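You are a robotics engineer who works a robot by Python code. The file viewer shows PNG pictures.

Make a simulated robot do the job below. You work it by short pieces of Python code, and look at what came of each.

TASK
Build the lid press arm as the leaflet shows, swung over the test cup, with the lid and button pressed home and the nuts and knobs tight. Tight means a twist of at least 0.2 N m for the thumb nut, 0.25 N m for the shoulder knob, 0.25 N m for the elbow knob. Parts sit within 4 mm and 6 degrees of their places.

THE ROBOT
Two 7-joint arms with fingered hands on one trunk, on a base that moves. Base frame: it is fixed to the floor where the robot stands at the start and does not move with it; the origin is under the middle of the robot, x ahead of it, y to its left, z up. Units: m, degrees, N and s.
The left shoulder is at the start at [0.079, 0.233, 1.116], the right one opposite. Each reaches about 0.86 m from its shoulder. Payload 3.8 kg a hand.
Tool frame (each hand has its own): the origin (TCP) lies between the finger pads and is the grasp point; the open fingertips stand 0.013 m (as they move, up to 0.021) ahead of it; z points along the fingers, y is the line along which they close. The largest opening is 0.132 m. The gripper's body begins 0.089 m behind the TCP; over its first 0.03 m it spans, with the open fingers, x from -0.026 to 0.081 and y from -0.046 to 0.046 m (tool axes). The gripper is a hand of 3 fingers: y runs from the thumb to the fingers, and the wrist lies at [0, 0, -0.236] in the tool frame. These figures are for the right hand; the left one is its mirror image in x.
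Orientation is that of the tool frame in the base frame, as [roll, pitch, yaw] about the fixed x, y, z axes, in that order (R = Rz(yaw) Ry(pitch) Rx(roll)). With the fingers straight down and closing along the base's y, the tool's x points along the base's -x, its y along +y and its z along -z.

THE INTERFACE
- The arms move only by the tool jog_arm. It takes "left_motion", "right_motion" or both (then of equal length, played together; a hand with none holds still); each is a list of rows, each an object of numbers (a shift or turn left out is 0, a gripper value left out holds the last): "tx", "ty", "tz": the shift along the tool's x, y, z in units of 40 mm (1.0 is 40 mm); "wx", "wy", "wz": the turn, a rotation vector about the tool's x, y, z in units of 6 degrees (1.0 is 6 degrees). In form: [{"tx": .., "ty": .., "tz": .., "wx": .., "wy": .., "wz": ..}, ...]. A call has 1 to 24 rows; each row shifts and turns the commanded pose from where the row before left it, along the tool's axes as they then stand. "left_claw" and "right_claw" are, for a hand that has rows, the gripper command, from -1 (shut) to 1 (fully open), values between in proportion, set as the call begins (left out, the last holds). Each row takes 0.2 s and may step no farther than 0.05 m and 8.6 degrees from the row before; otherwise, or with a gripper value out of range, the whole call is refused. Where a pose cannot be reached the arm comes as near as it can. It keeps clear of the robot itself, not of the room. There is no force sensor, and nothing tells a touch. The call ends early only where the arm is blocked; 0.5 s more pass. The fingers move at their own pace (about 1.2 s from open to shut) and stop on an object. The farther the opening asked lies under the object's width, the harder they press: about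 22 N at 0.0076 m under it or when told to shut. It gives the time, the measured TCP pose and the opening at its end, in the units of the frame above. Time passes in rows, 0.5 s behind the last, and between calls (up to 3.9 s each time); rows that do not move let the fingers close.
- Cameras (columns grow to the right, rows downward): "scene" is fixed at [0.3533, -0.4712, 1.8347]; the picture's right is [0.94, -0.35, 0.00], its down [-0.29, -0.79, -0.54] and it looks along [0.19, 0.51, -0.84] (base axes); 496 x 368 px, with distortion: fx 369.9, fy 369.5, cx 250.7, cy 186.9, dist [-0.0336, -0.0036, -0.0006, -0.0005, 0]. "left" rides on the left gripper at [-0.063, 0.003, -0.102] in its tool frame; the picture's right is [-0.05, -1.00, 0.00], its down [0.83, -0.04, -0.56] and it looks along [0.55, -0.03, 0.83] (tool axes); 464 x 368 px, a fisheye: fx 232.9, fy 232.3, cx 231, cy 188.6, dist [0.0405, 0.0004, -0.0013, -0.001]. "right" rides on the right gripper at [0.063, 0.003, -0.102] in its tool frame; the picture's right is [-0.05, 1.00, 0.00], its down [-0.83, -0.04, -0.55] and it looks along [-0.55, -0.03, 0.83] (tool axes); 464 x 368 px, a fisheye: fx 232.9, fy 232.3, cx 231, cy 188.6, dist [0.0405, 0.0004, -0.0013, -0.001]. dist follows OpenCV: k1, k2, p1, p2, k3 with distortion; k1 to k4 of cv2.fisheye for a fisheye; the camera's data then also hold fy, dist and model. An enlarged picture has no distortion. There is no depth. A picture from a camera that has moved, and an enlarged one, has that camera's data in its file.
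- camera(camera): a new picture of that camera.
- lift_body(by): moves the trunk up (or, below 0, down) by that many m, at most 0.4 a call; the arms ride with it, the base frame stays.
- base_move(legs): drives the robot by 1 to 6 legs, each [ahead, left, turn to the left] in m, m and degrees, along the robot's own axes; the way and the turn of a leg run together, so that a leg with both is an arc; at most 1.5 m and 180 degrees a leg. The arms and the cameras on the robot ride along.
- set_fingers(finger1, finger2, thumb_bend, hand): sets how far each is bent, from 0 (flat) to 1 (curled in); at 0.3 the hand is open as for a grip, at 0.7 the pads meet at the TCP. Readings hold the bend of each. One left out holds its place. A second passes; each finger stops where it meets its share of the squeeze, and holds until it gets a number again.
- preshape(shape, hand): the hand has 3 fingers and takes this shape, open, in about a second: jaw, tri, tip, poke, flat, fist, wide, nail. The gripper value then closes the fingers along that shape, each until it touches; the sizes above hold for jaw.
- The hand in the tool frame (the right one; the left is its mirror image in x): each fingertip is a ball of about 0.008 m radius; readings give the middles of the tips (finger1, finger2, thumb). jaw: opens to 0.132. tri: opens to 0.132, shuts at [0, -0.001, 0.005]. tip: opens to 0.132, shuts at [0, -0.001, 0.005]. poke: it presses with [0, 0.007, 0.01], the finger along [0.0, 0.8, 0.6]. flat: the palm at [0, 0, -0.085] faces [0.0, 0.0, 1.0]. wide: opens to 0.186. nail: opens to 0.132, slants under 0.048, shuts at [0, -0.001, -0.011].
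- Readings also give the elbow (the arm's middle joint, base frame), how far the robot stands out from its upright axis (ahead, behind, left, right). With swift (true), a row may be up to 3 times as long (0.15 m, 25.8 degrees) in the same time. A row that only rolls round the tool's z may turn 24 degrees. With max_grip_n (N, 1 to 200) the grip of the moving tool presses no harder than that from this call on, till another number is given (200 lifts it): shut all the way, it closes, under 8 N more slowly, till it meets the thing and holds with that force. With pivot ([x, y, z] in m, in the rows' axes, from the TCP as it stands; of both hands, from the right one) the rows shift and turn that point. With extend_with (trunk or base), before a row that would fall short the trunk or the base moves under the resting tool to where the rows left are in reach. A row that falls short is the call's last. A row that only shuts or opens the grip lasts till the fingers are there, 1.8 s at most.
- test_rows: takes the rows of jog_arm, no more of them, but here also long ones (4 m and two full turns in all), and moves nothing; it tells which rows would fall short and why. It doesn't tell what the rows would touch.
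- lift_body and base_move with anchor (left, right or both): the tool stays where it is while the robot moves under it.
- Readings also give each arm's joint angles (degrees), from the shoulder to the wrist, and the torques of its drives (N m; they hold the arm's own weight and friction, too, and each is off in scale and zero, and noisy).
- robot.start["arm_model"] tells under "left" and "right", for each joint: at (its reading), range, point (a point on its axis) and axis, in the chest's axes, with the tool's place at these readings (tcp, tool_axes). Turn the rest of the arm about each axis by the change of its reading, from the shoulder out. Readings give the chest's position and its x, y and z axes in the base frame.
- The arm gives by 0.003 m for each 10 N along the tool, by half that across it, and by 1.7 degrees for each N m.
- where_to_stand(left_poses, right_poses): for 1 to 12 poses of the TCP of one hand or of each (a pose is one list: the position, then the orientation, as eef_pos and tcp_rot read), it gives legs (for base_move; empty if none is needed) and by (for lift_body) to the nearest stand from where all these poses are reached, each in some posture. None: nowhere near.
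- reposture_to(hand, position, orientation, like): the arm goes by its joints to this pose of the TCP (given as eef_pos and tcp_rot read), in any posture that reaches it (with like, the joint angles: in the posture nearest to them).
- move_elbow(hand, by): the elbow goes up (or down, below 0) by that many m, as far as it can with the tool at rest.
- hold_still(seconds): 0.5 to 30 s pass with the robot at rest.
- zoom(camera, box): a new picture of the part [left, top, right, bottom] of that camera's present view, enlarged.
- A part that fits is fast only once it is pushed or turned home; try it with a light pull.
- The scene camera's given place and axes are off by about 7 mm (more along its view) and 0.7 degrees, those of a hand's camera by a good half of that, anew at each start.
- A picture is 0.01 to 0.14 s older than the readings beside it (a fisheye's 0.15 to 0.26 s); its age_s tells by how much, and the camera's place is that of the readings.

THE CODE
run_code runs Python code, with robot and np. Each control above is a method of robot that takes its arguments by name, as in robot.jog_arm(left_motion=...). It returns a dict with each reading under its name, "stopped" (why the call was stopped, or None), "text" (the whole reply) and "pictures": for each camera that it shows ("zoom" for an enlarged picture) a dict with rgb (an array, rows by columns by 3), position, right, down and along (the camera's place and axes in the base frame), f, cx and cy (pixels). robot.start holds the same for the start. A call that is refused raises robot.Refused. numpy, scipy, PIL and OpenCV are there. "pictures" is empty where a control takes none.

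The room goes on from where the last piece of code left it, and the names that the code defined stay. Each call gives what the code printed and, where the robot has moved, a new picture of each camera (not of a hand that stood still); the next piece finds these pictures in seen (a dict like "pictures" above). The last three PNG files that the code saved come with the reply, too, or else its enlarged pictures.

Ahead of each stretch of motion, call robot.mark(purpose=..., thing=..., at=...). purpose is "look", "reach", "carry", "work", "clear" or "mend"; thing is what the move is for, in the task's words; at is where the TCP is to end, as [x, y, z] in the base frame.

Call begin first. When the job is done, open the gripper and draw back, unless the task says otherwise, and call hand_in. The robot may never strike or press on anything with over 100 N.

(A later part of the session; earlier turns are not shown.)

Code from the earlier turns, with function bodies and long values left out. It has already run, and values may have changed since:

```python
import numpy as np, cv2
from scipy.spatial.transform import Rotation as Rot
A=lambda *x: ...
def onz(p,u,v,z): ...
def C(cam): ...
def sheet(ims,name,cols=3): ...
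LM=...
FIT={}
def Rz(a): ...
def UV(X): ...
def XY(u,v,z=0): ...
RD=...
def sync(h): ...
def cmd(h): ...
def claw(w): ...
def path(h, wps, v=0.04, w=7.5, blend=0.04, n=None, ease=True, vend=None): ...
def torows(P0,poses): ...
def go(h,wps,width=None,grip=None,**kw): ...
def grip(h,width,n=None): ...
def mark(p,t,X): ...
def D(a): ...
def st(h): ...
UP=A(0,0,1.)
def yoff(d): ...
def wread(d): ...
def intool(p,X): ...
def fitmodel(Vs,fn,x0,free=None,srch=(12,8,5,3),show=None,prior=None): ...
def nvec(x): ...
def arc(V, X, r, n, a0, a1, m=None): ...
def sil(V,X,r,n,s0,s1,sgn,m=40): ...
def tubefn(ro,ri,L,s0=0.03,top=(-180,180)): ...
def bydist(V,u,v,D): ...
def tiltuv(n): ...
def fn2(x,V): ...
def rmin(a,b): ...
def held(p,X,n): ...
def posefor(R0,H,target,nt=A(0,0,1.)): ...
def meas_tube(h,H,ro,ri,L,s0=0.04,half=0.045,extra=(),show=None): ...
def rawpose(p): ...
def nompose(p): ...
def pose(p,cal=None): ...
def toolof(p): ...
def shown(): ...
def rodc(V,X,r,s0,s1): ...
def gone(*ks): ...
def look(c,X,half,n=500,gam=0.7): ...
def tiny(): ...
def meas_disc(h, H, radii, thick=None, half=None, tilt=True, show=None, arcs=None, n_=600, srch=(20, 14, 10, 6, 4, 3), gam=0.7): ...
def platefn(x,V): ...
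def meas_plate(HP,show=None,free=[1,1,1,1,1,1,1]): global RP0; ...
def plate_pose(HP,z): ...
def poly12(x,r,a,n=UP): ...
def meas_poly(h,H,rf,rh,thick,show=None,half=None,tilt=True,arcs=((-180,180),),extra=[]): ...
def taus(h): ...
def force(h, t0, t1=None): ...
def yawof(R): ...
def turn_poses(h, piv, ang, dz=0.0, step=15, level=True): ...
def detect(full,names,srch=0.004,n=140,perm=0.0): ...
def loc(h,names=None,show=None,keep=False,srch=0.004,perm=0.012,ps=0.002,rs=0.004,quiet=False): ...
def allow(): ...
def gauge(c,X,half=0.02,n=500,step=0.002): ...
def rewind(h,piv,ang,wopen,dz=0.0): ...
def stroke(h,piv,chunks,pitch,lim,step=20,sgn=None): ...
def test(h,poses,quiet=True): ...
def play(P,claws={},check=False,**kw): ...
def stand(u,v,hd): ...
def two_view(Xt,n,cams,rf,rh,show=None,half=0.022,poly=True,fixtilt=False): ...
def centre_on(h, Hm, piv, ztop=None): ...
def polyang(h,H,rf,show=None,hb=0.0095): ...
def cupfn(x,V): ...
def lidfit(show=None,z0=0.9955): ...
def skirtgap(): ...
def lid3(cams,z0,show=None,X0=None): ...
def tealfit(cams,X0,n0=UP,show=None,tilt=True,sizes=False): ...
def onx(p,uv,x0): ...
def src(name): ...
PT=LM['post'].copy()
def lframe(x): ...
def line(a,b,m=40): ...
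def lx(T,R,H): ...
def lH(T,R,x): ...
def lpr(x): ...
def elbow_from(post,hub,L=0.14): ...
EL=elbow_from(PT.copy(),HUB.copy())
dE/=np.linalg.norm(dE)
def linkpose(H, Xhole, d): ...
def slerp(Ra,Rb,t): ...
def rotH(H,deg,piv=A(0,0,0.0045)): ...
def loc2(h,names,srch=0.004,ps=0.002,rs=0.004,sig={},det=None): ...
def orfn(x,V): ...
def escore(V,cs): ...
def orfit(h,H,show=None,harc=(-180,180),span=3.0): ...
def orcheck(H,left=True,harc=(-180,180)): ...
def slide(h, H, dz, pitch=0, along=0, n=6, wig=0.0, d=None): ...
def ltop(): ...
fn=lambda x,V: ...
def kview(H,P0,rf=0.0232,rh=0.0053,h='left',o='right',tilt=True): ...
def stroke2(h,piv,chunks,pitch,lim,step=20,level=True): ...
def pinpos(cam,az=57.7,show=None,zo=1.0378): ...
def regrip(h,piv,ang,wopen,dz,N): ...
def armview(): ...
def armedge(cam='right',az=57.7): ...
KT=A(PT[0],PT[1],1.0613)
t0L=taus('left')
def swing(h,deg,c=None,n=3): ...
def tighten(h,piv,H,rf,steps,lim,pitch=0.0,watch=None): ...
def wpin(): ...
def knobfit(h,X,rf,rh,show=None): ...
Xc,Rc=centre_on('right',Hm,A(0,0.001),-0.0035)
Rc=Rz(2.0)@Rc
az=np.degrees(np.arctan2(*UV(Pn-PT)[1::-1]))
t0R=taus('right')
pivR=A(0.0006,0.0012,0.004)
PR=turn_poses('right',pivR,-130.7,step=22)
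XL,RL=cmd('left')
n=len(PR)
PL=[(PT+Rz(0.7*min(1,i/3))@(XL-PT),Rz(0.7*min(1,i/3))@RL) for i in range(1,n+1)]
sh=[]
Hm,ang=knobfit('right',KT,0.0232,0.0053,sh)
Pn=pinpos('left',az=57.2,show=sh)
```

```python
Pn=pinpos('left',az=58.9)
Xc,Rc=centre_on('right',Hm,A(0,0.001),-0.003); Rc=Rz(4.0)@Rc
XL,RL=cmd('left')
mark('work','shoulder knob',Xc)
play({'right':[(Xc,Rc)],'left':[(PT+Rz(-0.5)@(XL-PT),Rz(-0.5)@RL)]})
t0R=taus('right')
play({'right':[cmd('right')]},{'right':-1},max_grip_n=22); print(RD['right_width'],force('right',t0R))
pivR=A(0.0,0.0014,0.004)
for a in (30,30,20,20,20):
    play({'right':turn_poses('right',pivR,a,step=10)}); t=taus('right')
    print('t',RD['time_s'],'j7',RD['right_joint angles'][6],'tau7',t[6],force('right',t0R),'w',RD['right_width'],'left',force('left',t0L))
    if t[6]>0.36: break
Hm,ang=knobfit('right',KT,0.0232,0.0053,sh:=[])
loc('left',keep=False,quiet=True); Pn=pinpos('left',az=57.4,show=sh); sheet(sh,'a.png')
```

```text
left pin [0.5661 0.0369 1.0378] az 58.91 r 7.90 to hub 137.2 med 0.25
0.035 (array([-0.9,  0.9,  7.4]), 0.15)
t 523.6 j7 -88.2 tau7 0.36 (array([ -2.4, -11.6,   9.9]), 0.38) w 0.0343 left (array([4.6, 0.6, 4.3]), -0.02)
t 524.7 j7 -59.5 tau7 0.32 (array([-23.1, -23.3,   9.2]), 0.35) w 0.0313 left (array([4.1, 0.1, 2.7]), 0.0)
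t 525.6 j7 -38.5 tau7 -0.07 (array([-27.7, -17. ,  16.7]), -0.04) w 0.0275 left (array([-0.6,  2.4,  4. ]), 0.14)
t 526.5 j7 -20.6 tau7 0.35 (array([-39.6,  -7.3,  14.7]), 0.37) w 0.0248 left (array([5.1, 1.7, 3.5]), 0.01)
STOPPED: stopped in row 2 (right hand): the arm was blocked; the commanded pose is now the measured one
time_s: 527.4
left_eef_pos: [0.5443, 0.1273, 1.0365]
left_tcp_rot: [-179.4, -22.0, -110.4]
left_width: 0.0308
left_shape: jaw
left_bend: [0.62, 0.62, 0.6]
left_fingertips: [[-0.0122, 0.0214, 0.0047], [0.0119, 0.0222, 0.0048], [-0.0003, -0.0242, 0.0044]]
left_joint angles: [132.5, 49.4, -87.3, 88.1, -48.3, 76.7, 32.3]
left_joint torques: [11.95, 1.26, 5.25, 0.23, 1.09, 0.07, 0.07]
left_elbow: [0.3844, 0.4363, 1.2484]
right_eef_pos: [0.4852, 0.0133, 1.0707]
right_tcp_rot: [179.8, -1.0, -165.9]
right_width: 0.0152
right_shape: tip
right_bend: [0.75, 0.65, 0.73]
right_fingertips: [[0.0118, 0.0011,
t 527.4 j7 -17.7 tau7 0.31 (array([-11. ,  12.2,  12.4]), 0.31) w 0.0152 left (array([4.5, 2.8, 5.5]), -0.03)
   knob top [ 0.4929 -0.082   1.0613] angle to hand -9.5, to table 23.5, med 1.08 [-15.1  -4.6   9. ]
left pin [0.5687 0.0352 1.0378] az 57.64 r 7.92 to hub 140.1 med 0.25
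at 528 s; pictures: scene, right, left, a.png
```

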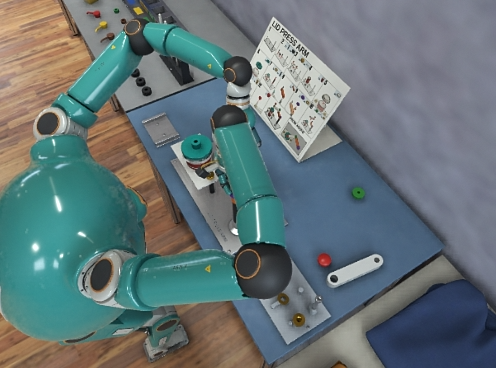

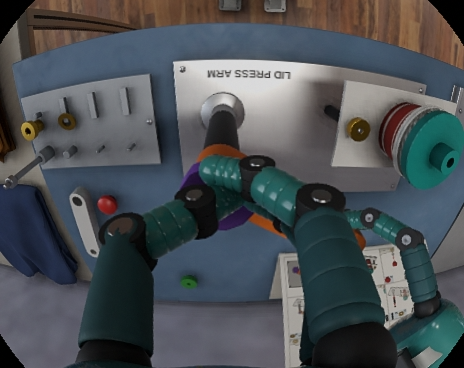

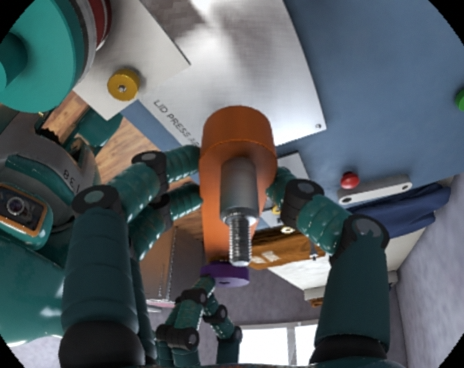

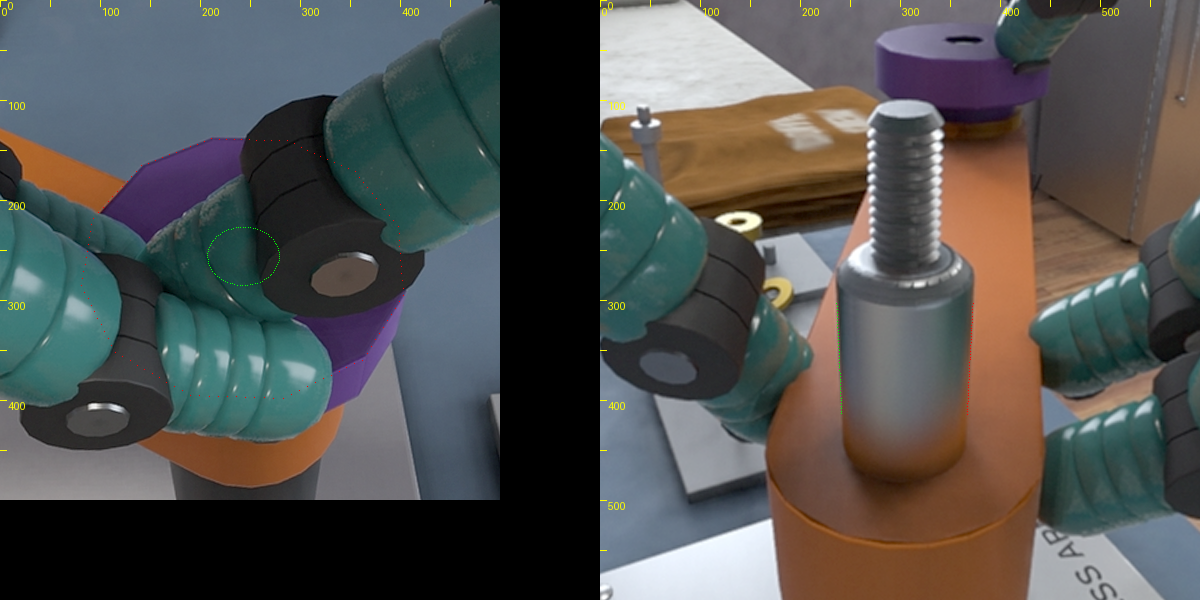

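```python
sync('right'); X,R=cmd('right')
mark('mend','shoulder knob',X+UP*0.03)
Rl=rmin(R[:,2],-UP)@R
play({'right':[(X+UP*0.004,R),(X+UP*0.012,Rl),(X+UP*0.02,Rl)]},{'right':claw(0.062)},max_grip_n=12); st('right')
loc('right',keep=False); loc('left',keep=False)
Hm,ang=knobfit('right',KT,0.0232,0.0053,sh:=[])
Pn=pinpos('left',az=57.6,show=sh)
sh.append(gauge('left',A(PT[0],PT[1],1.04),half=0.035,n=600,step=0.004)); sheet(sh,'a.png')
```

```text
right t 529.1 uvz [ 0.4815 -0.0847  1.085 ] rpy [-178.7   -0.7 -177.9] | meas-cmd mm [ 3.9 -6.4 -5.9] deg [-1.35  0.6  -0.79] | w 0.0611
   q [144.8, 68.8, -87.3, 113.8, 125.1, -92.7, -17.5] tau [16.17, -0.11, 2.71, -3.57, -0.14, -0.1, 0.05] elbow [ 0.382 -0.363  1.297] tips [[11.7, 39.3, 6.6], [-11.9, 38.8, 6.0], [0.4, -40.3, 4.0]]
loc right corr [ 1.1 -1.1 -0.8] [ 0.11 -0.1   0.03] sd [0.2 0.2 0.1] s_nl:0.1 s_fl:0.2 s_nr:0.1 t1:0.2 green:0.1 whB:0.1 bush:0.1 stR:0.0 post:0.2 hub:0.1 
loc left corr [-0.3 -0.1 -0.3] [ 0.01 -0.07  0.09] sd [0.4 0.2 0.4] s_fr:0.0 whB:0.1 whS:0.1 bush:0.2 stR:0.1 
   knob top [ 0.4933 -0.0828  1.0617] angle to hand -6.9, to table 25.3, med 0.27 [-10.8   2.8  22.4]
left pin [0.5688 0.0352 1.0378] az 57.61 r 7.92 to hub 140.2 med 0.25
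at 529 s; pictures: scene, right, a.png
```

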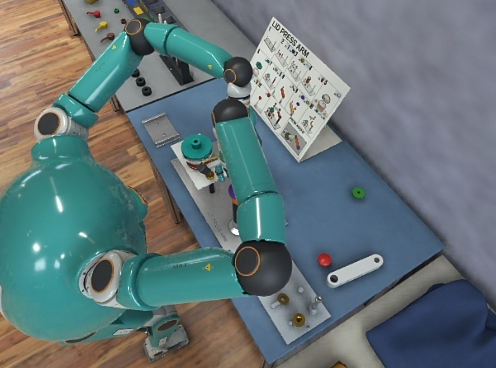

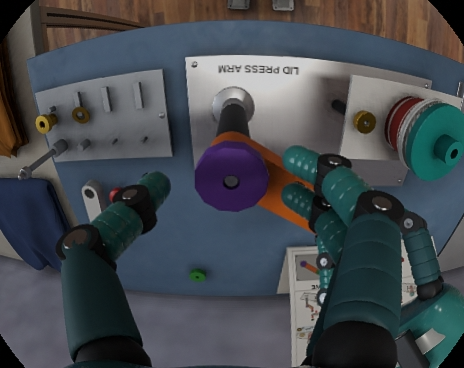

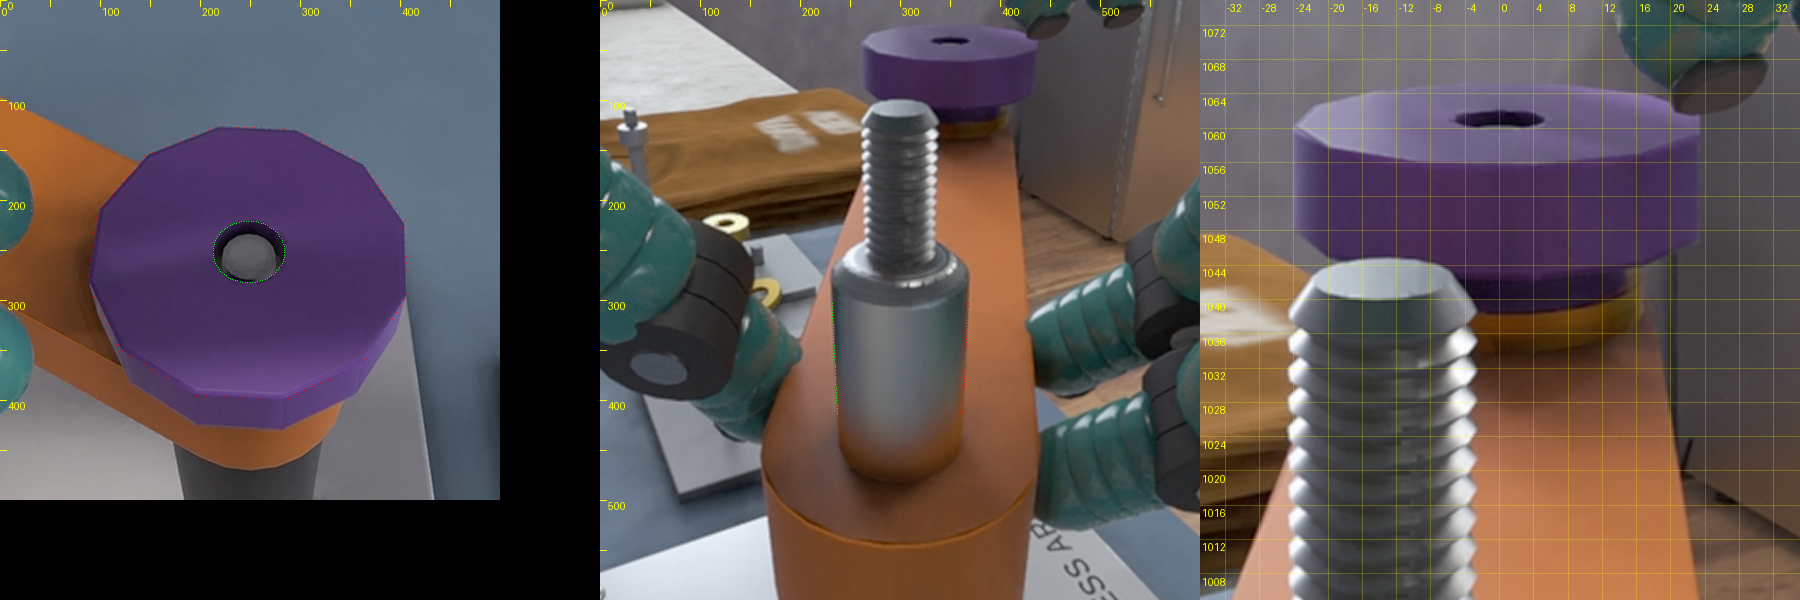

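```python
sync('right'); XR,RR=cmd('right'); XL,RL=cmd('left')
mark('clear','orange arm',XL+UP*0.07)
grip('left',0.05,12)
loc('left',keep=False,quiet=True); Pn=pinpos('left',az=57.6)
W3=FIT['w3b']['X'].copy(); n3=FIT['w3b']['n'].copy()
Rw3=D(204)@Rot.from_euler('x',-1.6,degrees=True).as_matrix()
G3=W3-n3*0.002-Rw3@A(0,0.0010,0); G3[2]=0.8625
wR=[(XR+UP*0.012+XY(0,-0.02,0),RR),(XY(0.48,-0.22,1.08),slerp(RR,Rw3,0.6)),(G3+UP*0.12+XY(-0.005,0.012,0),Rw3),(G3+UP*0.024,Rw3)]
RkL=D(235.3); GkL=KT-RkL@A(0,0.001,-0.003)
wL=[(XL+UP*0.045+dE*-0.012,RL),(GkL+UP*0.04+dE*0.03,slerp(RL,RkL,0.8)),(GkL+UP*0.024,RkL)]
PR=path('right',wR,v=0.036,blend=0.04); n=len(PR)
PL=[(XL,RL)]*2+path('left',wL,n=n-2,blend=0.02)
for a,b in zip(PR,PL): print(UV(a[0]).round(3),UV(b[0]).round(3),'%.3f'%np.linalg.norm(a[0]-b[0]))
r=robot.test_rows(right_motion=torows(cmd('right'),PR),left_motion=torows(cmd('left'),PL)); print(r['text'][:300]); tiny()
```

```text
left pin [0.5683 0.0355 1.0378] az 57.85 r 7.92 to hub 139.6 med 0.25
[ 0.483 -0.093  1.089] [0.556 0.019 1.033] 0.145
[ 0.483 -0.115  1.095] [0.556 0.019 1.033] 0.165
[ 0.482 -0.148  1.09 ] [0.555 0.018 1.038] 0.189
[ 0.481 -0.181  1.085] [0.553 0.015 1.053] 0.212
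[ 0.48  -0.214  1.076] [0.549 0.008 1.071] 0.232
[ 0.48  -0.242  1.058] [ 0.543 -0.002  1.081] 0.249
[ 0.481 -0.267  1.035] [ 0.536 -0.014  1.085] 0.263
[ 0.481 -0.291  1.011] [ 0.528 -0.028  1.089] 0.278
[ 0.482 -0.312  0.985] [ 0.52  -0.043  1.094] 0.293
[ 0.483 -0.324  0.953] [ 0.514 -0.052  1.095] 0.308
[ 0.485 -0.328  0.92 ] [ 0.504 -0.068  1.092] 0.312
[ 0.486 -0.332  0.895] [ 0.497 -0.08   1.085] 0.316
[ 0.487 -0.333  0.887] [ 0.495 -0.084  1.082] 0.317
every row is in reach
left fingertips at the last pose, as now bent (base frame): [[0.479, 0.035, 1.078], [0.469, 0.013, 1.078], [0.536, -0.002, 1.079]]
right fingertips at the last pose, as now bent (base frame): [[0.509, -0.21, 0.882], [0.529, -0.196, 0.882], [0.564, -0.268, 0.882]]
at 530 s; pictures: scene, left
```

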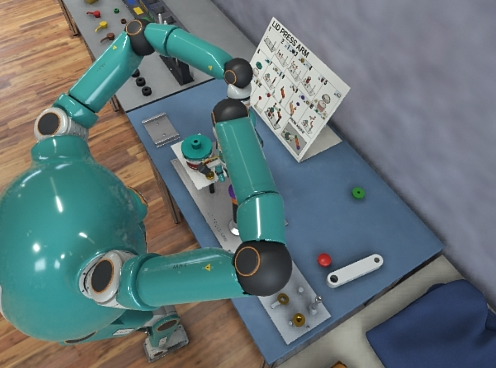

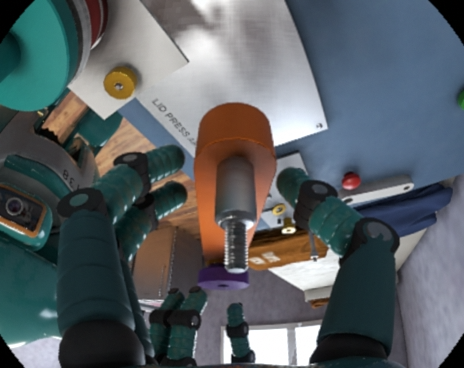

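```python
mark('reach','shoulder knob and washer',GkL)
play({'right':PR,'left':PL},{'right':claw(0.040),'left':claw(0.062)}); st('right'); st('left')
loc('left',keep=False); sh=[]
Hm,ang=knobfit('left',KT,0.0232,0.0053,sh)
loc('right',keep=False)
H3,X3,n3m,V=meas_disc('right',held(C('right'),W3,n3),[0.016,0.0085],tilt=True,show=sh,half=0.03)
sheet(sh,'a.png')
```

```text
right t 533.1 uvz [ 0.4867 -0.3334  0.8872] rpy [ 178.4   -0.  -156.1] | meas-cmd mm [ 0.1 -0.8  0.7] deg [ 0.02  0.02 -0.1 ] | w 0.0401
   q [112.5, 105.8, -96.0, 122.6, 100.7, -74.4, -75.8] tau [10.13, 1.85, 3.07, -1.08, -0.01, 0.03, 0.0] elbow [ 0.247 -0.498  1.198] tips [[11.7, 28.3, 4.3], [-12.1, 27.8, 4.8], [0.5, -30.2, 4.0]]
left t 533.1 uvz [ 0.5005 -0.0847  1.0827] rpy [-179.8    0.  -124.5] | meas-cmd mm [ 5.9 -1.2  0.4] deg [-0.08 -0.15  0.23] | w 0.0614
   q [149.9, 25.3, -88.8, 76.5, -52.1, 88.2, 45.9] tau [12.38, 8.76, 5.52, -2.07, -0.01, -0.02, -0.02] elbow [0.426 0.202 1.315] tips [[-12.0, 39.3, 4.7], [11.8, 39.0, 5.1], [-0.7, -39.7, 4.3]]
loc left corr [-1.8  0.4 -0.4] [-0.11  0.04  0.03] sd [0.3 0.2 0.4] s_fr:0.1 t1:0.2 green:0.1 whB:0.1 whS:0.1 bush:0.4 post:0.1 
   knob top [ 0.4935 -0.0834  1.0606] angle to hand 3.9, to table 29.4, med 0.50 [ 2.   5.  21.9]
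loc right corr [ 0.3 -1.8 -1.2] [-0.02  0.04  0.29] sd [0.4 0.4 0.6] whB:0.1 bush:0.1 FEW
disc top [ 0.4878 -0.332   0.8561] tilt [20.92  4.01] med 0.25
  in tool [-2.2  1.4 30. ] [-0.351 -0.06  -0.934]
at 533 s; pictures: scene, right, left, a.png
```

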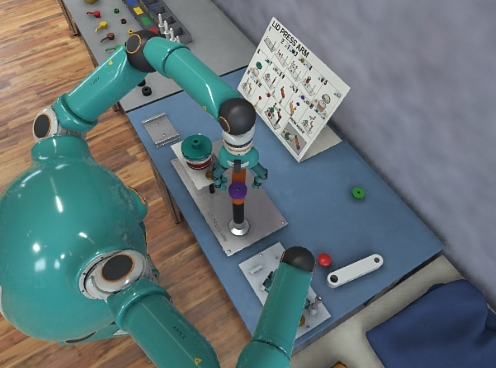

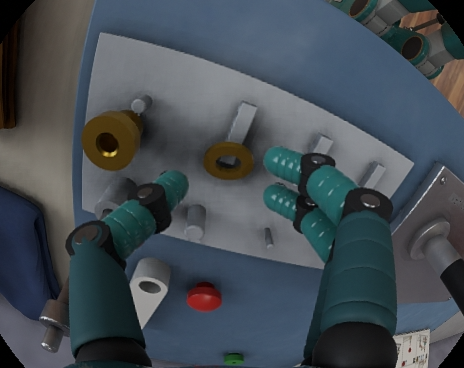

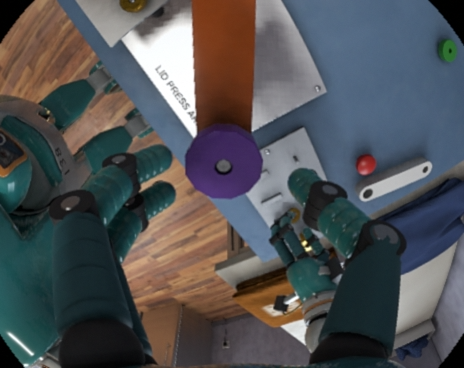

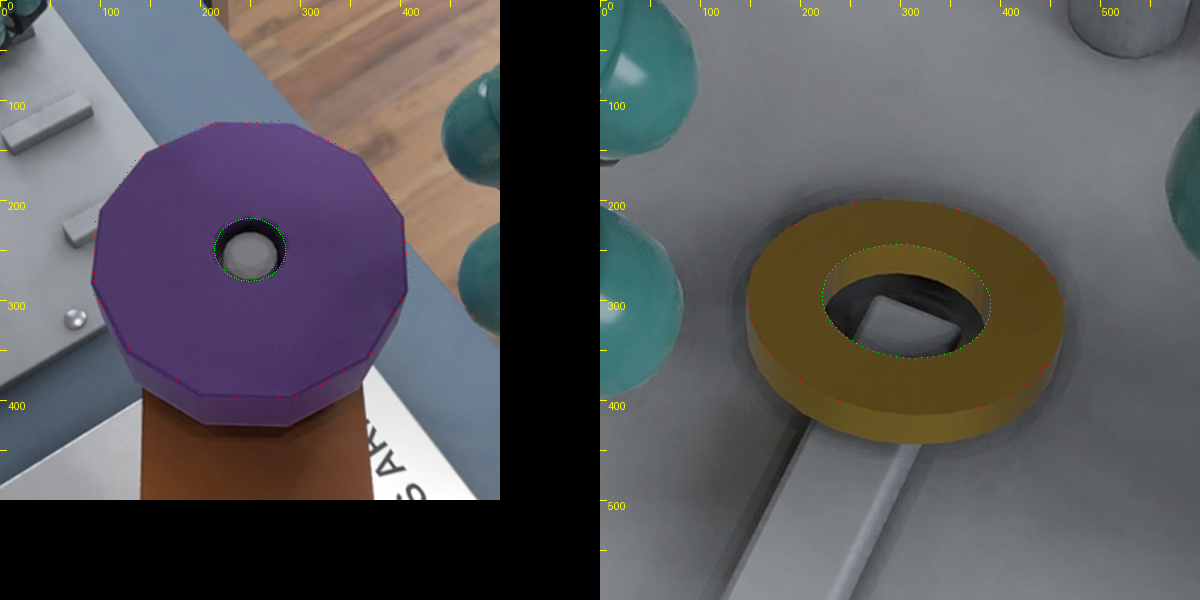

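```python
sync('left'); X,R=cmd('left')
RkL=D(235.8); GkL=KT-RkL@A(0,0.001,-0.003)
go('left',[(GkL+UP*0.016,RkL),(GkL,RkL)],v=0.012,blend=0.004); st('left')
loc('left',keep=False,quiet=True); sh=[]
Hm,ang=knobfit('left',KT,0.0232,0.0053,sh); sheet(sh,'a.png')
```

```text
left t 534.4 uvz [ 0.4944 -0.0844  1.0582] rpy [-180.     0.1 -124.5] | meas-cmd mm [-0.2 -0.8 -0.1] deg [ 0.03 -0.07 -0.3 ] | w 0.0614
   q [149.0, 25.7, -90.7, 80.7, -52.6, 84.2, 47.5] tau [12.24, 7.89, 5.86, -2.3, -0.03, -0.04, -0.05] elbow [0.43  0.208 1.308] tips [[-12.0, 39.3, 4.7], [11.8, 39.0, 5.1], [-0.7, -39.7, 4.3]]
   knob top [ 0.4933 -0.0836  1.0607] angle to hand -1.4, to table 24.1, med 0.48 [ 0.6  0.4 -1.4]
at 534 s; pictures: scene, left, a.png
```

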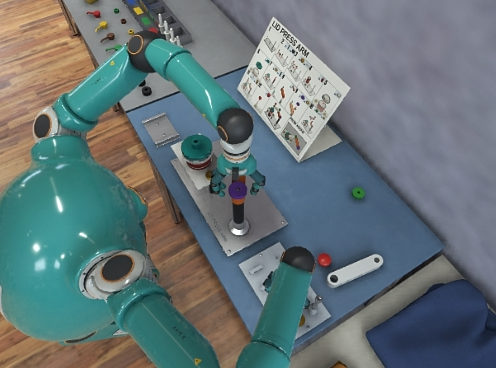

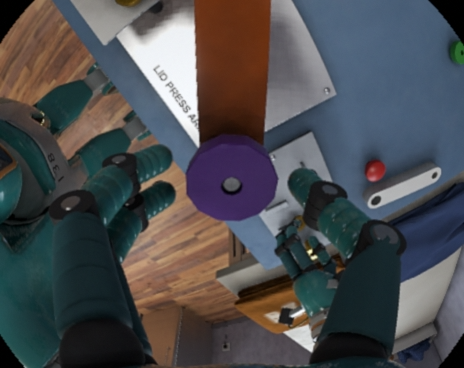

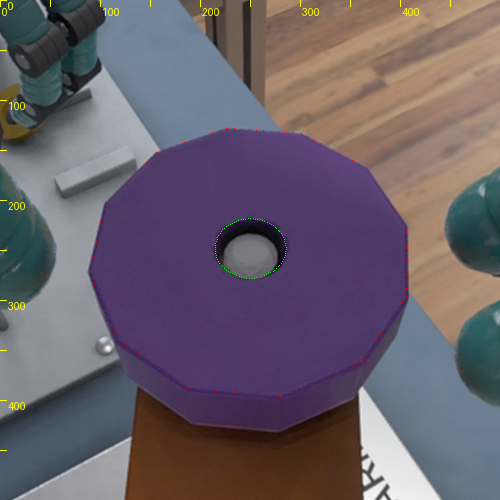

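```python
mark('work','shoulder knob',cmd('left')[0])
play({'left':[centre_on('left',Hm,A(0,0.0008),-0.003)]})
t0L=taus('left')
play({'left':[cmd('left')]},{'left':-1},max_grip_n=18); print(RD['left_width'],force('left',t0L),t0L[6],taus('left')[6])
pivL=A(0.0,0.0009,0.004)
def twist(h,piv,steps,lim,t0,flat=10):
    sg=-1 if h=='left' else 1; idle=-0.05 if h=='left' else 0.0; tot=0
    for a in steps:
        play({h:turn_poses(h,piv,a,step=10)}); t=taus(h); F=force(h,t0); tot+=a; tq=sg*(t[6]-idle)
        print('t',RD['time_s'],'turned',tot,'j7',RD[h+'_joint angles'][6],'twist %.2f'%tq,F,'w',RD[h+'_width'])
        if tq>lim: return 'tight'
        if np.hypot(*F[0][:2])>flat: return 'side load'
    return 'open'
print(twist('left',pivL,[8,5,5,5,5,5],0.40,t0L))
Hm,ang=knobfit('left',KT,0.0232,0.0053,sh:=[]); sheet(sh,'a.png')
```

```text
0.0395 (array([ 1.6, -1.3, -1.7]), 0.05) 0.03 -0.03
t 537.2 turned 8 j7 41.5 twist 0.75 (array([ 1.2, -3. , -2. ]), 0.83) w 0.0393
tight
   knob top [ 0.4941 -0.0824  1.0609] angle to hand 4.8, to table 23.6, med 0.28 [-1.   0.8 -5. ]
at 537 s; pictures: scene, left, a.png
```

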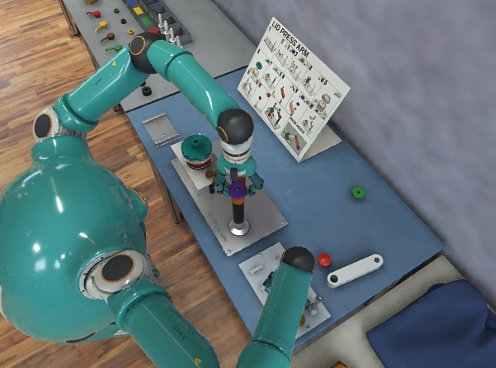

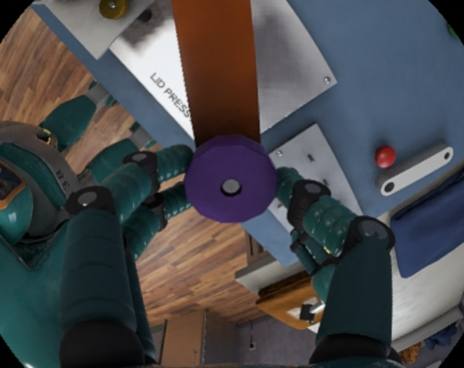

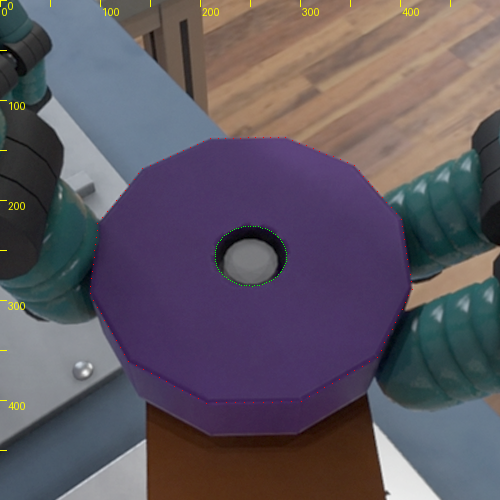

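```python
mark('clear','shoulder knob',XY(0.68,0.21,1.09))
play({'left':turn_poses('left',pivL,-4,step=10)},{'left':claw(0.06)})
XL,RL=cmd('left')
RoL=D(222)@Rot.from_euler('y',-14,degrees=True).as_matrix(); print(UV(RoL[:,2]))
if UV(RoL[:,2])[0]>0: RoL=D(222)@Rot.from_euler('y',14,degrees=True).as_matrix()
XoL=XY(0.68,0.20,1.085)
PL=path('left',[(XL+UP*0.058,RL),(XY(0.60,0.08,1.125),slerp(RL,RoL,0.6)),(XoL,RoL)],v=0.036,blend=0.02); n=len(PL)
sync('right'); XR,RR=cmd('right'); t0R=taus('right')
Xg=XR+RR@(H3[0]-H3[1]*0.002-A(0,0.001,0)); dz=(RR@H3[0])[2]; Xg[2]=XR[2]+dz+0.0062; print(UV(Xg))
PR=path('right',[(A(Xg[0],Xg[1],XR[2]-0.005),RR),(Xg,RR)],n=n,blend=0.002)
for a,b in zip(PR,PL): print(UV(a[0]).round(3),UV(b[0]).round(3))
mark('reach','washer',Xg)
play({'right':PR,'left':PL},check=True); st('right'); st('left'); print(force('right',t0R))
sh=[]
H3,X3,n3m,V=meas_disc('right',held(C('right'),W3,n3),[0.016,0.0085],tilt=True,show=sh,half=0.036)
loc('left',keep=False); Pn=pinpos('left',az=57.7,show=sh)
sheet(sh,'a.png')
```

```text
[ 0.1798  0.1619 -0.9703]
[ 0.4875 -0.3321  0.8639]
[ 0.487 -0.334  0.887] [ 0.495 -0.084  1.066]
[ 0.487 -0.333  0.886] [ 0.495 -0.084  1.093]
[ 0.487 -0.332  0.884] [ 0.506 -0.067  1.116]
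[ 0.487 -0.332  0.881] [ 0.525 -0.036  1.118]
[ 0.487 -0.332  0.879] [ 0.545 -0.006  1.12 ]
[ 0.487 -0.332  0.877] [0.564 0.024 1.122]
[ 0.487 -0.332  0.875] [0.584 0.054 1.123]
[ 0.487 -0.332  0.873] [0.603 0.084 1.123]
[ 0.487 -0.332  0.87 ] [0.622 0.113 1.114]
[ 0.487 -0.332  0.868] [0.642 0.142 1.104]
[ 0.487 -0.332  0.866] [0.661 0.171 1.095]
[ 0.487 -0.332  0.864] [0.675 0.193 1.087]
[ 0.487 -0.332  0.864] [0.68  0.2   1.085]
right t 541.2 uvz [ 0.4877 -0.3302  0.8637] rpy [ 178.6    0.  -156. ] | meas-cmd mm [ 0.2  1.9 -0.2] deg [-0.19 -0.03 -0.02] | w 0.0401
   q [109.4, 103.9, -97.4, 122.5, 98.1, -70.4, -74.6] tau [9.92, 1.13, 3.56, -1.39, -0.07, 0.02, -0.04] elbow [ 0.259 -0.498  1.194] tips [[11.7, 28.3, 4.3], [-12.1, 27.8, 4.8], [0.5, -30.2, 4.0]]
left t 541.2 uvz [0.6802 0.2016 1.0832] rpy [-179.8  -14.1 -137.9] | meas-cmd mm [ 0.2  1.6 -1.8] deg [-0.15 -0.06  0.11] | w 0.0595
   q [130.5, 50.1, -87.0, 51.5, -57.3, 105.8, -14.1] tau [15.57, 3.44, 5.07, -0.92, 0.12, -0.04, -0.01] elbow [0.461 0.364 1.242] tips [[-11.6, 38.8, 4.9], [12.0, 38.0, 5.0], [0.6, -38.7, 4.3]]
(array([-0.2,  0.1,  0.2]), -0.01)
disc top [ 0.487  -0.3303  0.8574] tilt [20.92  4.15] med 0.25
  in tool [0.7 0.  6.3] [-0.353 -0.06  -0.934]
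loc left corr [-1.3 -2.8 -0.4] [-0.09  0.12  0.04] sd [0.3 0.2 0.2] s_nl:0.1 s_fl:0.3 s_nr:0.2 t1:0.2 green:0.1 whS:0.3 bush:0.4 stR:0.1 hub:0.1 
left pin [0.5683 0.0355 1.0378] az 57.82 r 7.90 to hub 139.7 med 0.21
at 541 s; pictures: scene, right, left, a.png
```

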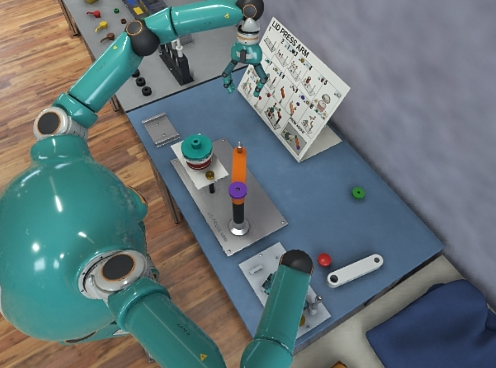

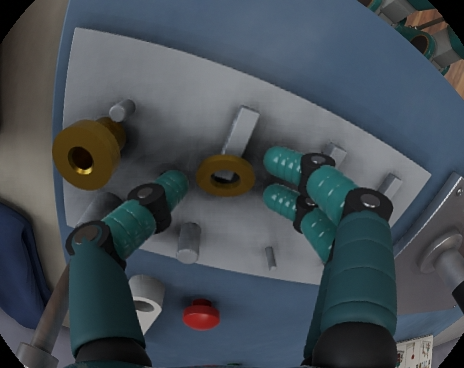

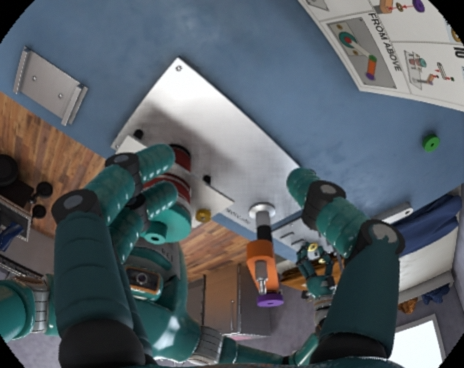

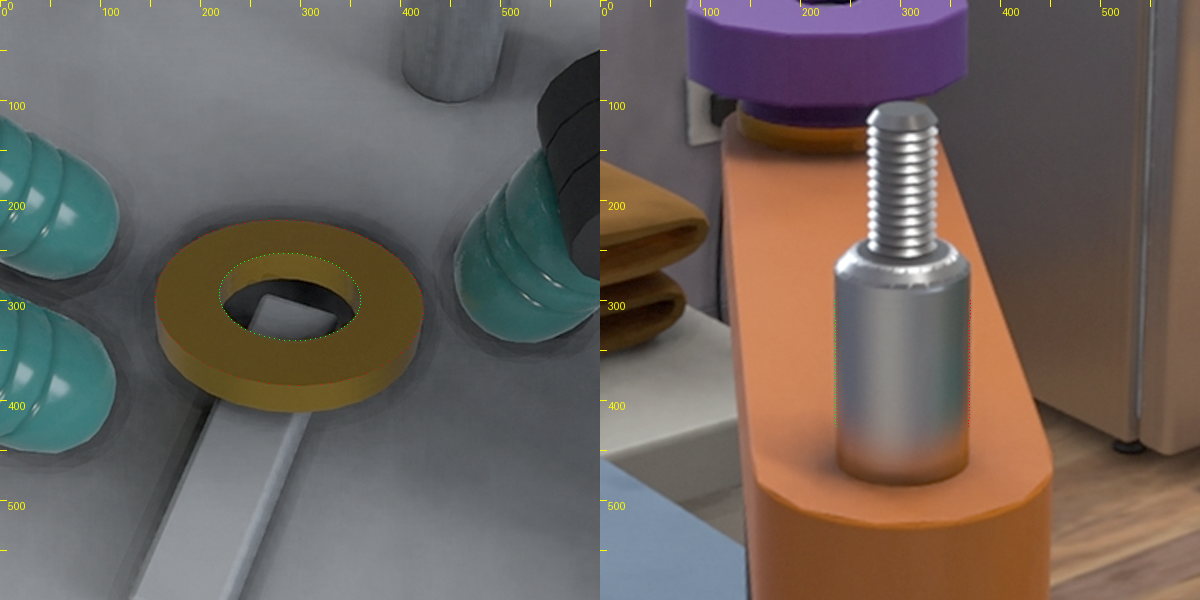

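```python
XR,RR=cmd('right')
play({'right':[(XR+RR@A(0.0009,-0.0006,0)-UP*0.0018,RR)]}); print(force('right',t0R))
play({'right':[cmd('right')]},{'right':-1},max_grip_n=7); st('right'); print(force('right',t0R))
sh=[]
H3b,X3,n3m,V=meas_disc('right',H3,[0.016,0.0085],tilt=True,show=sh,half=0.03,arcs={0:[(-45,35),(135,200)]},srch=(25,14,10,6,4,3))
XR,RR=cmd('right')
mark('carry','washer',A(EL[0],EL[1],1.05))
go('right',[(XR+UP*0.015,RR)],n=4); st('right')
H3c,X3,n3m,V=meas_disc('right',H3b,[0.016,0.0085],tilt=True,show=sh,half=0.03,arcs={0:[(-45,35),(135,200)]},srch=(25,14,10,6,4,3))
sheet(sh,'a.png')
```

```text
(array([0.8, 0.7, 3.8]), 0.06)
right t 543.0 uvz [ 0.4876 -0.3333  0.8625] rpy [ 178.7    0.2 -156. ] | meas-cmd mm [ 0.7 -0.3  0.4] deg [-0.2  -0.27 -0.03] | w 0.0232
   q [109.2, 104.0, -97.4, 122.5, 97.8, -70.3, -74.7] tau [8.32, 1.24, 2.38, -0.79, 0.06, -0.09, -0.03] elbow [ 0.254 -0.498  1.196] tips [[12.0, 17.6, 4.7], [-12.1, 17.2, 5.4], [0.1, -21.7, 3.5]]
(array([ 0.7, -0.1,  3.9]), -0.0)
disc top [ 0.495  -0.3314  0.8422] tilt [29.21 -2.5 ] med 0.45
  in tool [-7.4 -1.8 20.3] [-0.434 -0.213 -0.876]
right t 544.3 uvz [ 0.4876 -0.3322  0.8772] rpy [ 178.4    0.1 -156. ] | meas-cmd mm [0.7 0.8 0.1] deg [-0.06 -0.01 -0.05] | w 0.0169
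   q [110.3, 104.8, -96.0, 122.5, 99.5, -72.5, -75.2] tau [10.92, 1.4, 3.41, -1.14, 0.01, -0.05, -0.06] elbow [ 0.25  -0.494  1.198] tips [[11.9, 13.0, 3.4], [-12.0, 12.4, 4.3], [0.1, -16.2, 3.4]]
disc top [ 0.4924 -0.3265  0.8609] tilt [33.31 10.25] med 0.79
  in tool [-6.7  2.7 16.6] [-0.558 -0.061 -0.828]
at 545 s; pictures: scene, right, a.png
```

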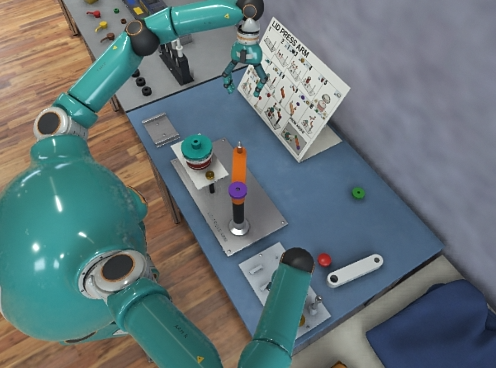

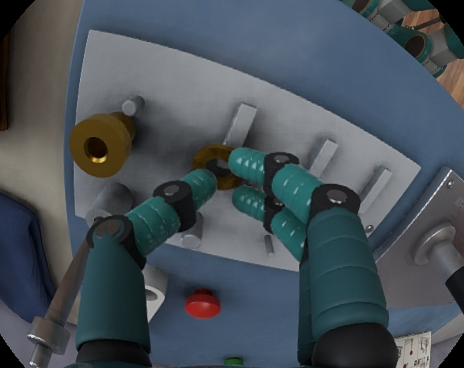

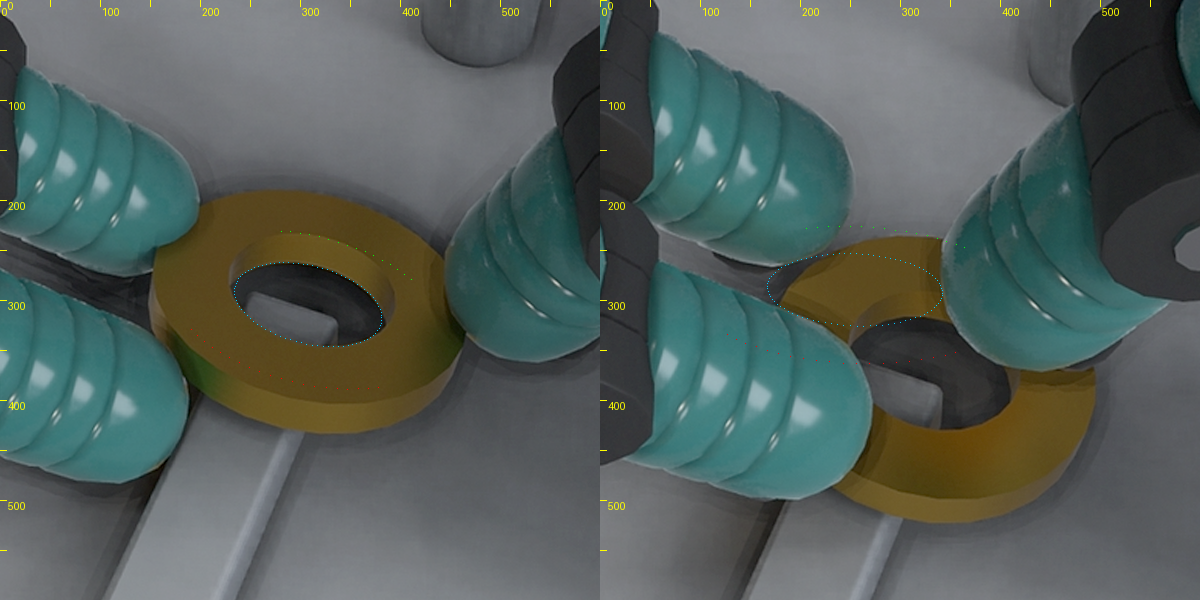

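```python
mark('mend','washer',G3)
grip('right',0.044,10); st('right')
loc('right',keep=False)
sh=[]
g=W3+XY(0,-0.004,0)
best=None
for ng in (n3,XY(0.3,-0.15,0.94),XY(0.3,0.15,0.94)):
    s2=[]; r=meas_disc('right',held(C('right'),g,ng/np.linalg.norm(ng)),[0.016,0.0085],tilt=True,show=s2,half=0.034,srch=(30,20,14,10,6,4,3)); sh+=s2
sheet(sh,'a.png')
```

```text
right t 545.8 uvz [ 0.4876 -0.3323  0.877 ] rpy [ 178.4    0.  -156. ] | meas-cmd mm [ 0.7  0.7 -0.1] deg [-0.07  0.01 -0.04] | w 0.0439
   q [110.3, 104.8, -96.0, 122.5, 99.5, -72.5, -75.2] tau [10.22, 1.28, 3.47, -1.15, -0.02, 0.03, -0.03] elbow [ 0.25  -0.494  1.198] tips [[11.3, 30.1, 4.5], [-12.5, 29.7, 5.0], [-0.8, -30.7, 3.9]]
loc right corr [ 0.5 -1.3 -1.4] [-0.01  0.04  0.23] sd [0.4 0.5 0.6] whB:0.0 bush:0.0 FEW
disc top [ 0.4884 -0.3366  0.8526] tilt [18.99 -9.44] med 0.23
  in tool [ 0.9 -3.7 22.9] [-0.23  -0.248 -0.941]
disc top [ 0.4884 -0.3365  0.8525] tilt [18.94 -9.44] med 0.24
  in tool [ 0.9 -3.7 23. ] [-0.229 -0.248 -0.941]
disc top [ 0.487  -0.3375  0.8586] tilt [13.19 -9.41] med 0.54
  in tool [ 2.5 -3.9 16.9] [-0.14  -0.211 -0.967]
at 546 s; pictures: scene, right, a.png
```

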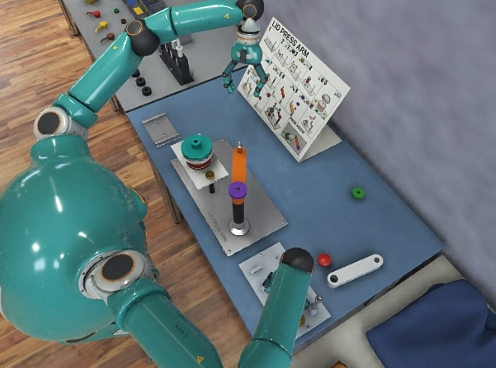

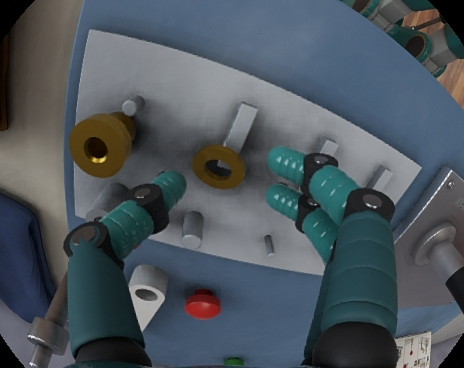

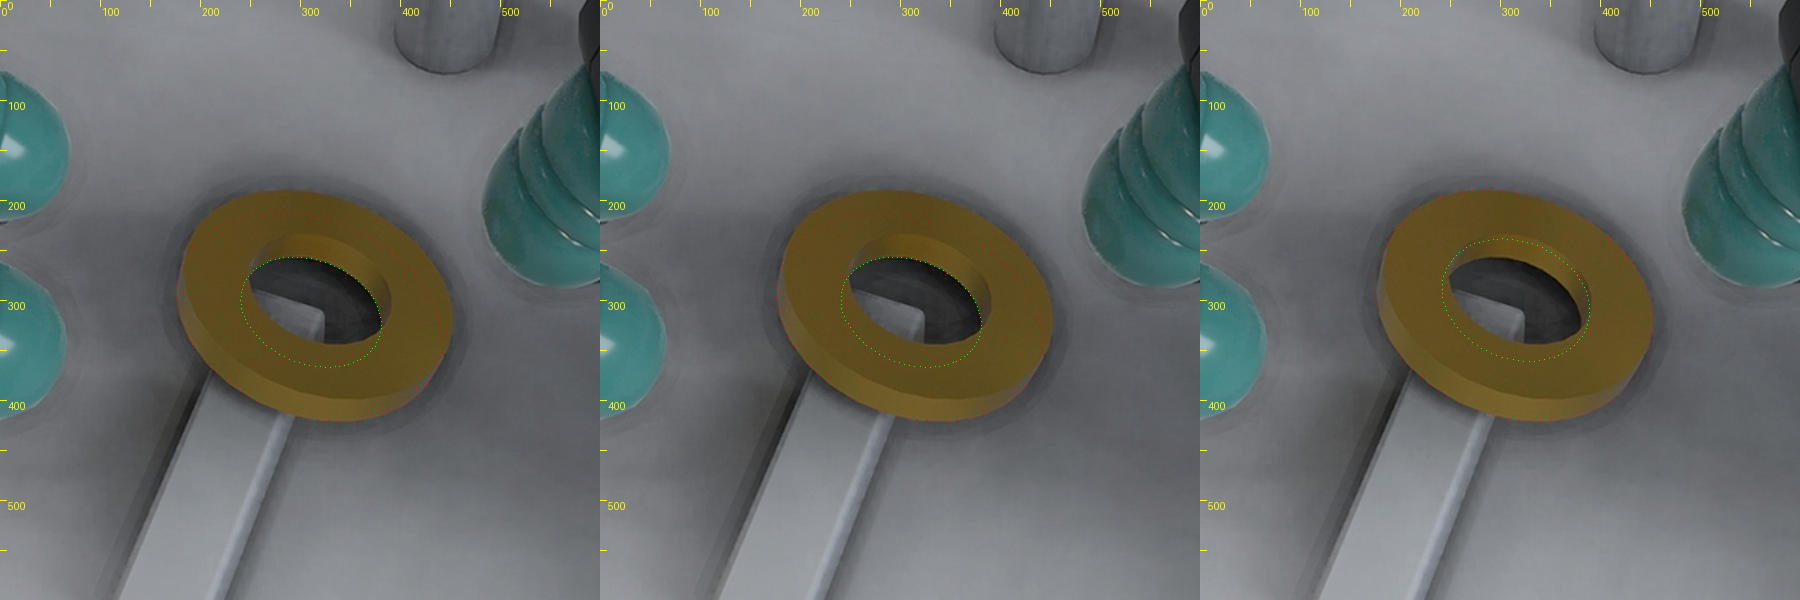

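```python
n3=XY(np.tan(np.radians(19)),np.tan(np.radians(-9.44)),1); n3/=np.linalg.norm(n3)
sh=[]; H3,W3,n3,V=meas_disc('right',held(C('right'),XY(0.4884,-0.3366,0.8526)+n3*0.004,n3),[0.016,0.0085],tilt=True,show=sh,half=0.034,srch=(6,4,3))
p=C('right'); print('peg',UV(onz(p,133,103,0.867)),'bush',UV(LM['bush']),'socket3',UV(onz(p,190,243,0.867)))
lowaz=np.degrees(np.arctan2(*UV(n3)[1::-1])); print(lowaz)
sync('right'); XR,RR=cmd('right')
Rw3=D(lowaz+180-9)@Rot.from_euler('x',-1.6,degrees=True).as_matrix()
G3=W3-n3*0.002-Rw3@A(0,0.0010,0); G3[2]=W3[2]+0.0062
mark('mend','washer',G3)
P=path('right',[(XR+UP*0.012,slerp(RR,Rw3,0.15)),(G3+UP*0.026,slerp(RR,Rw3,0.85)),(G3+UP*0.016,Rw3)],v=0.02,w=8,blend=0.004)
play({'right':P},{'right':claw(0.039)},check=True); st('right')
loc('right',keep=False)
H3,W3,n3,V=meas_disc('right',held(C('right'),W3,n3),[0.016,0.0085],tilt=True,show=sh,half=0.034,srch=(10,6,4,3))
print('bush in tool',intool(C('right'),LM['bush']))
sheet(sh,'a.png')
```

```text
disc top [ 0.4897 -0.3371  0.8562] tilt [18.8 -9.5] med 0.24
  in tool [-0.1 -4.7 19.2] [-0.226 -0.248 -0.942]
peg [ 0.4621 -0.3905  0.867 ] bush [ 0.4855 -0.4012  0.8793] socket3 [ 0.5435 -0.3385  0.867 ]
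-26.167129585492802
right t 548.2 uvz [ 0.487  -0.3355  0.8808] rpy [178.4   0.1 144.7] | meas-cmd mm [-1.5  2.1  2.3] deg [-0.06 -0.1  -0.18] | w 0.0403
   q [107.4, 106.4, -92.5, 123.7, 98.6, -72.1, -15.9] tau [9.69, 1.52, 3.47, -1.77, -0.02, -0.06, -0.01] elbow [ 0.243 -0.5    1.197] tips [[11.5, 27.4, 5.4], [-11.9, 28.5, 3.7], [0.5, -28.3, 3.9]]
loc right corr [-1.  -2.  -0.7] [-0.01  0.12  0.33] sd [0.2 0.4 0.2] t1:0.1 green:0.0 whB:0.3 bush:0.2 
disc top [ 0.4888 -0.337   0.8569] tilt [18.84 -9.77] med 0.25
  in tool [-2.1  1.2 23.1] [-0.354  0.076 -0.932]
bush in tool [-36.2452 -52.7301  -0.7625]
at 548 s; pictures: scene, right, a.png
```

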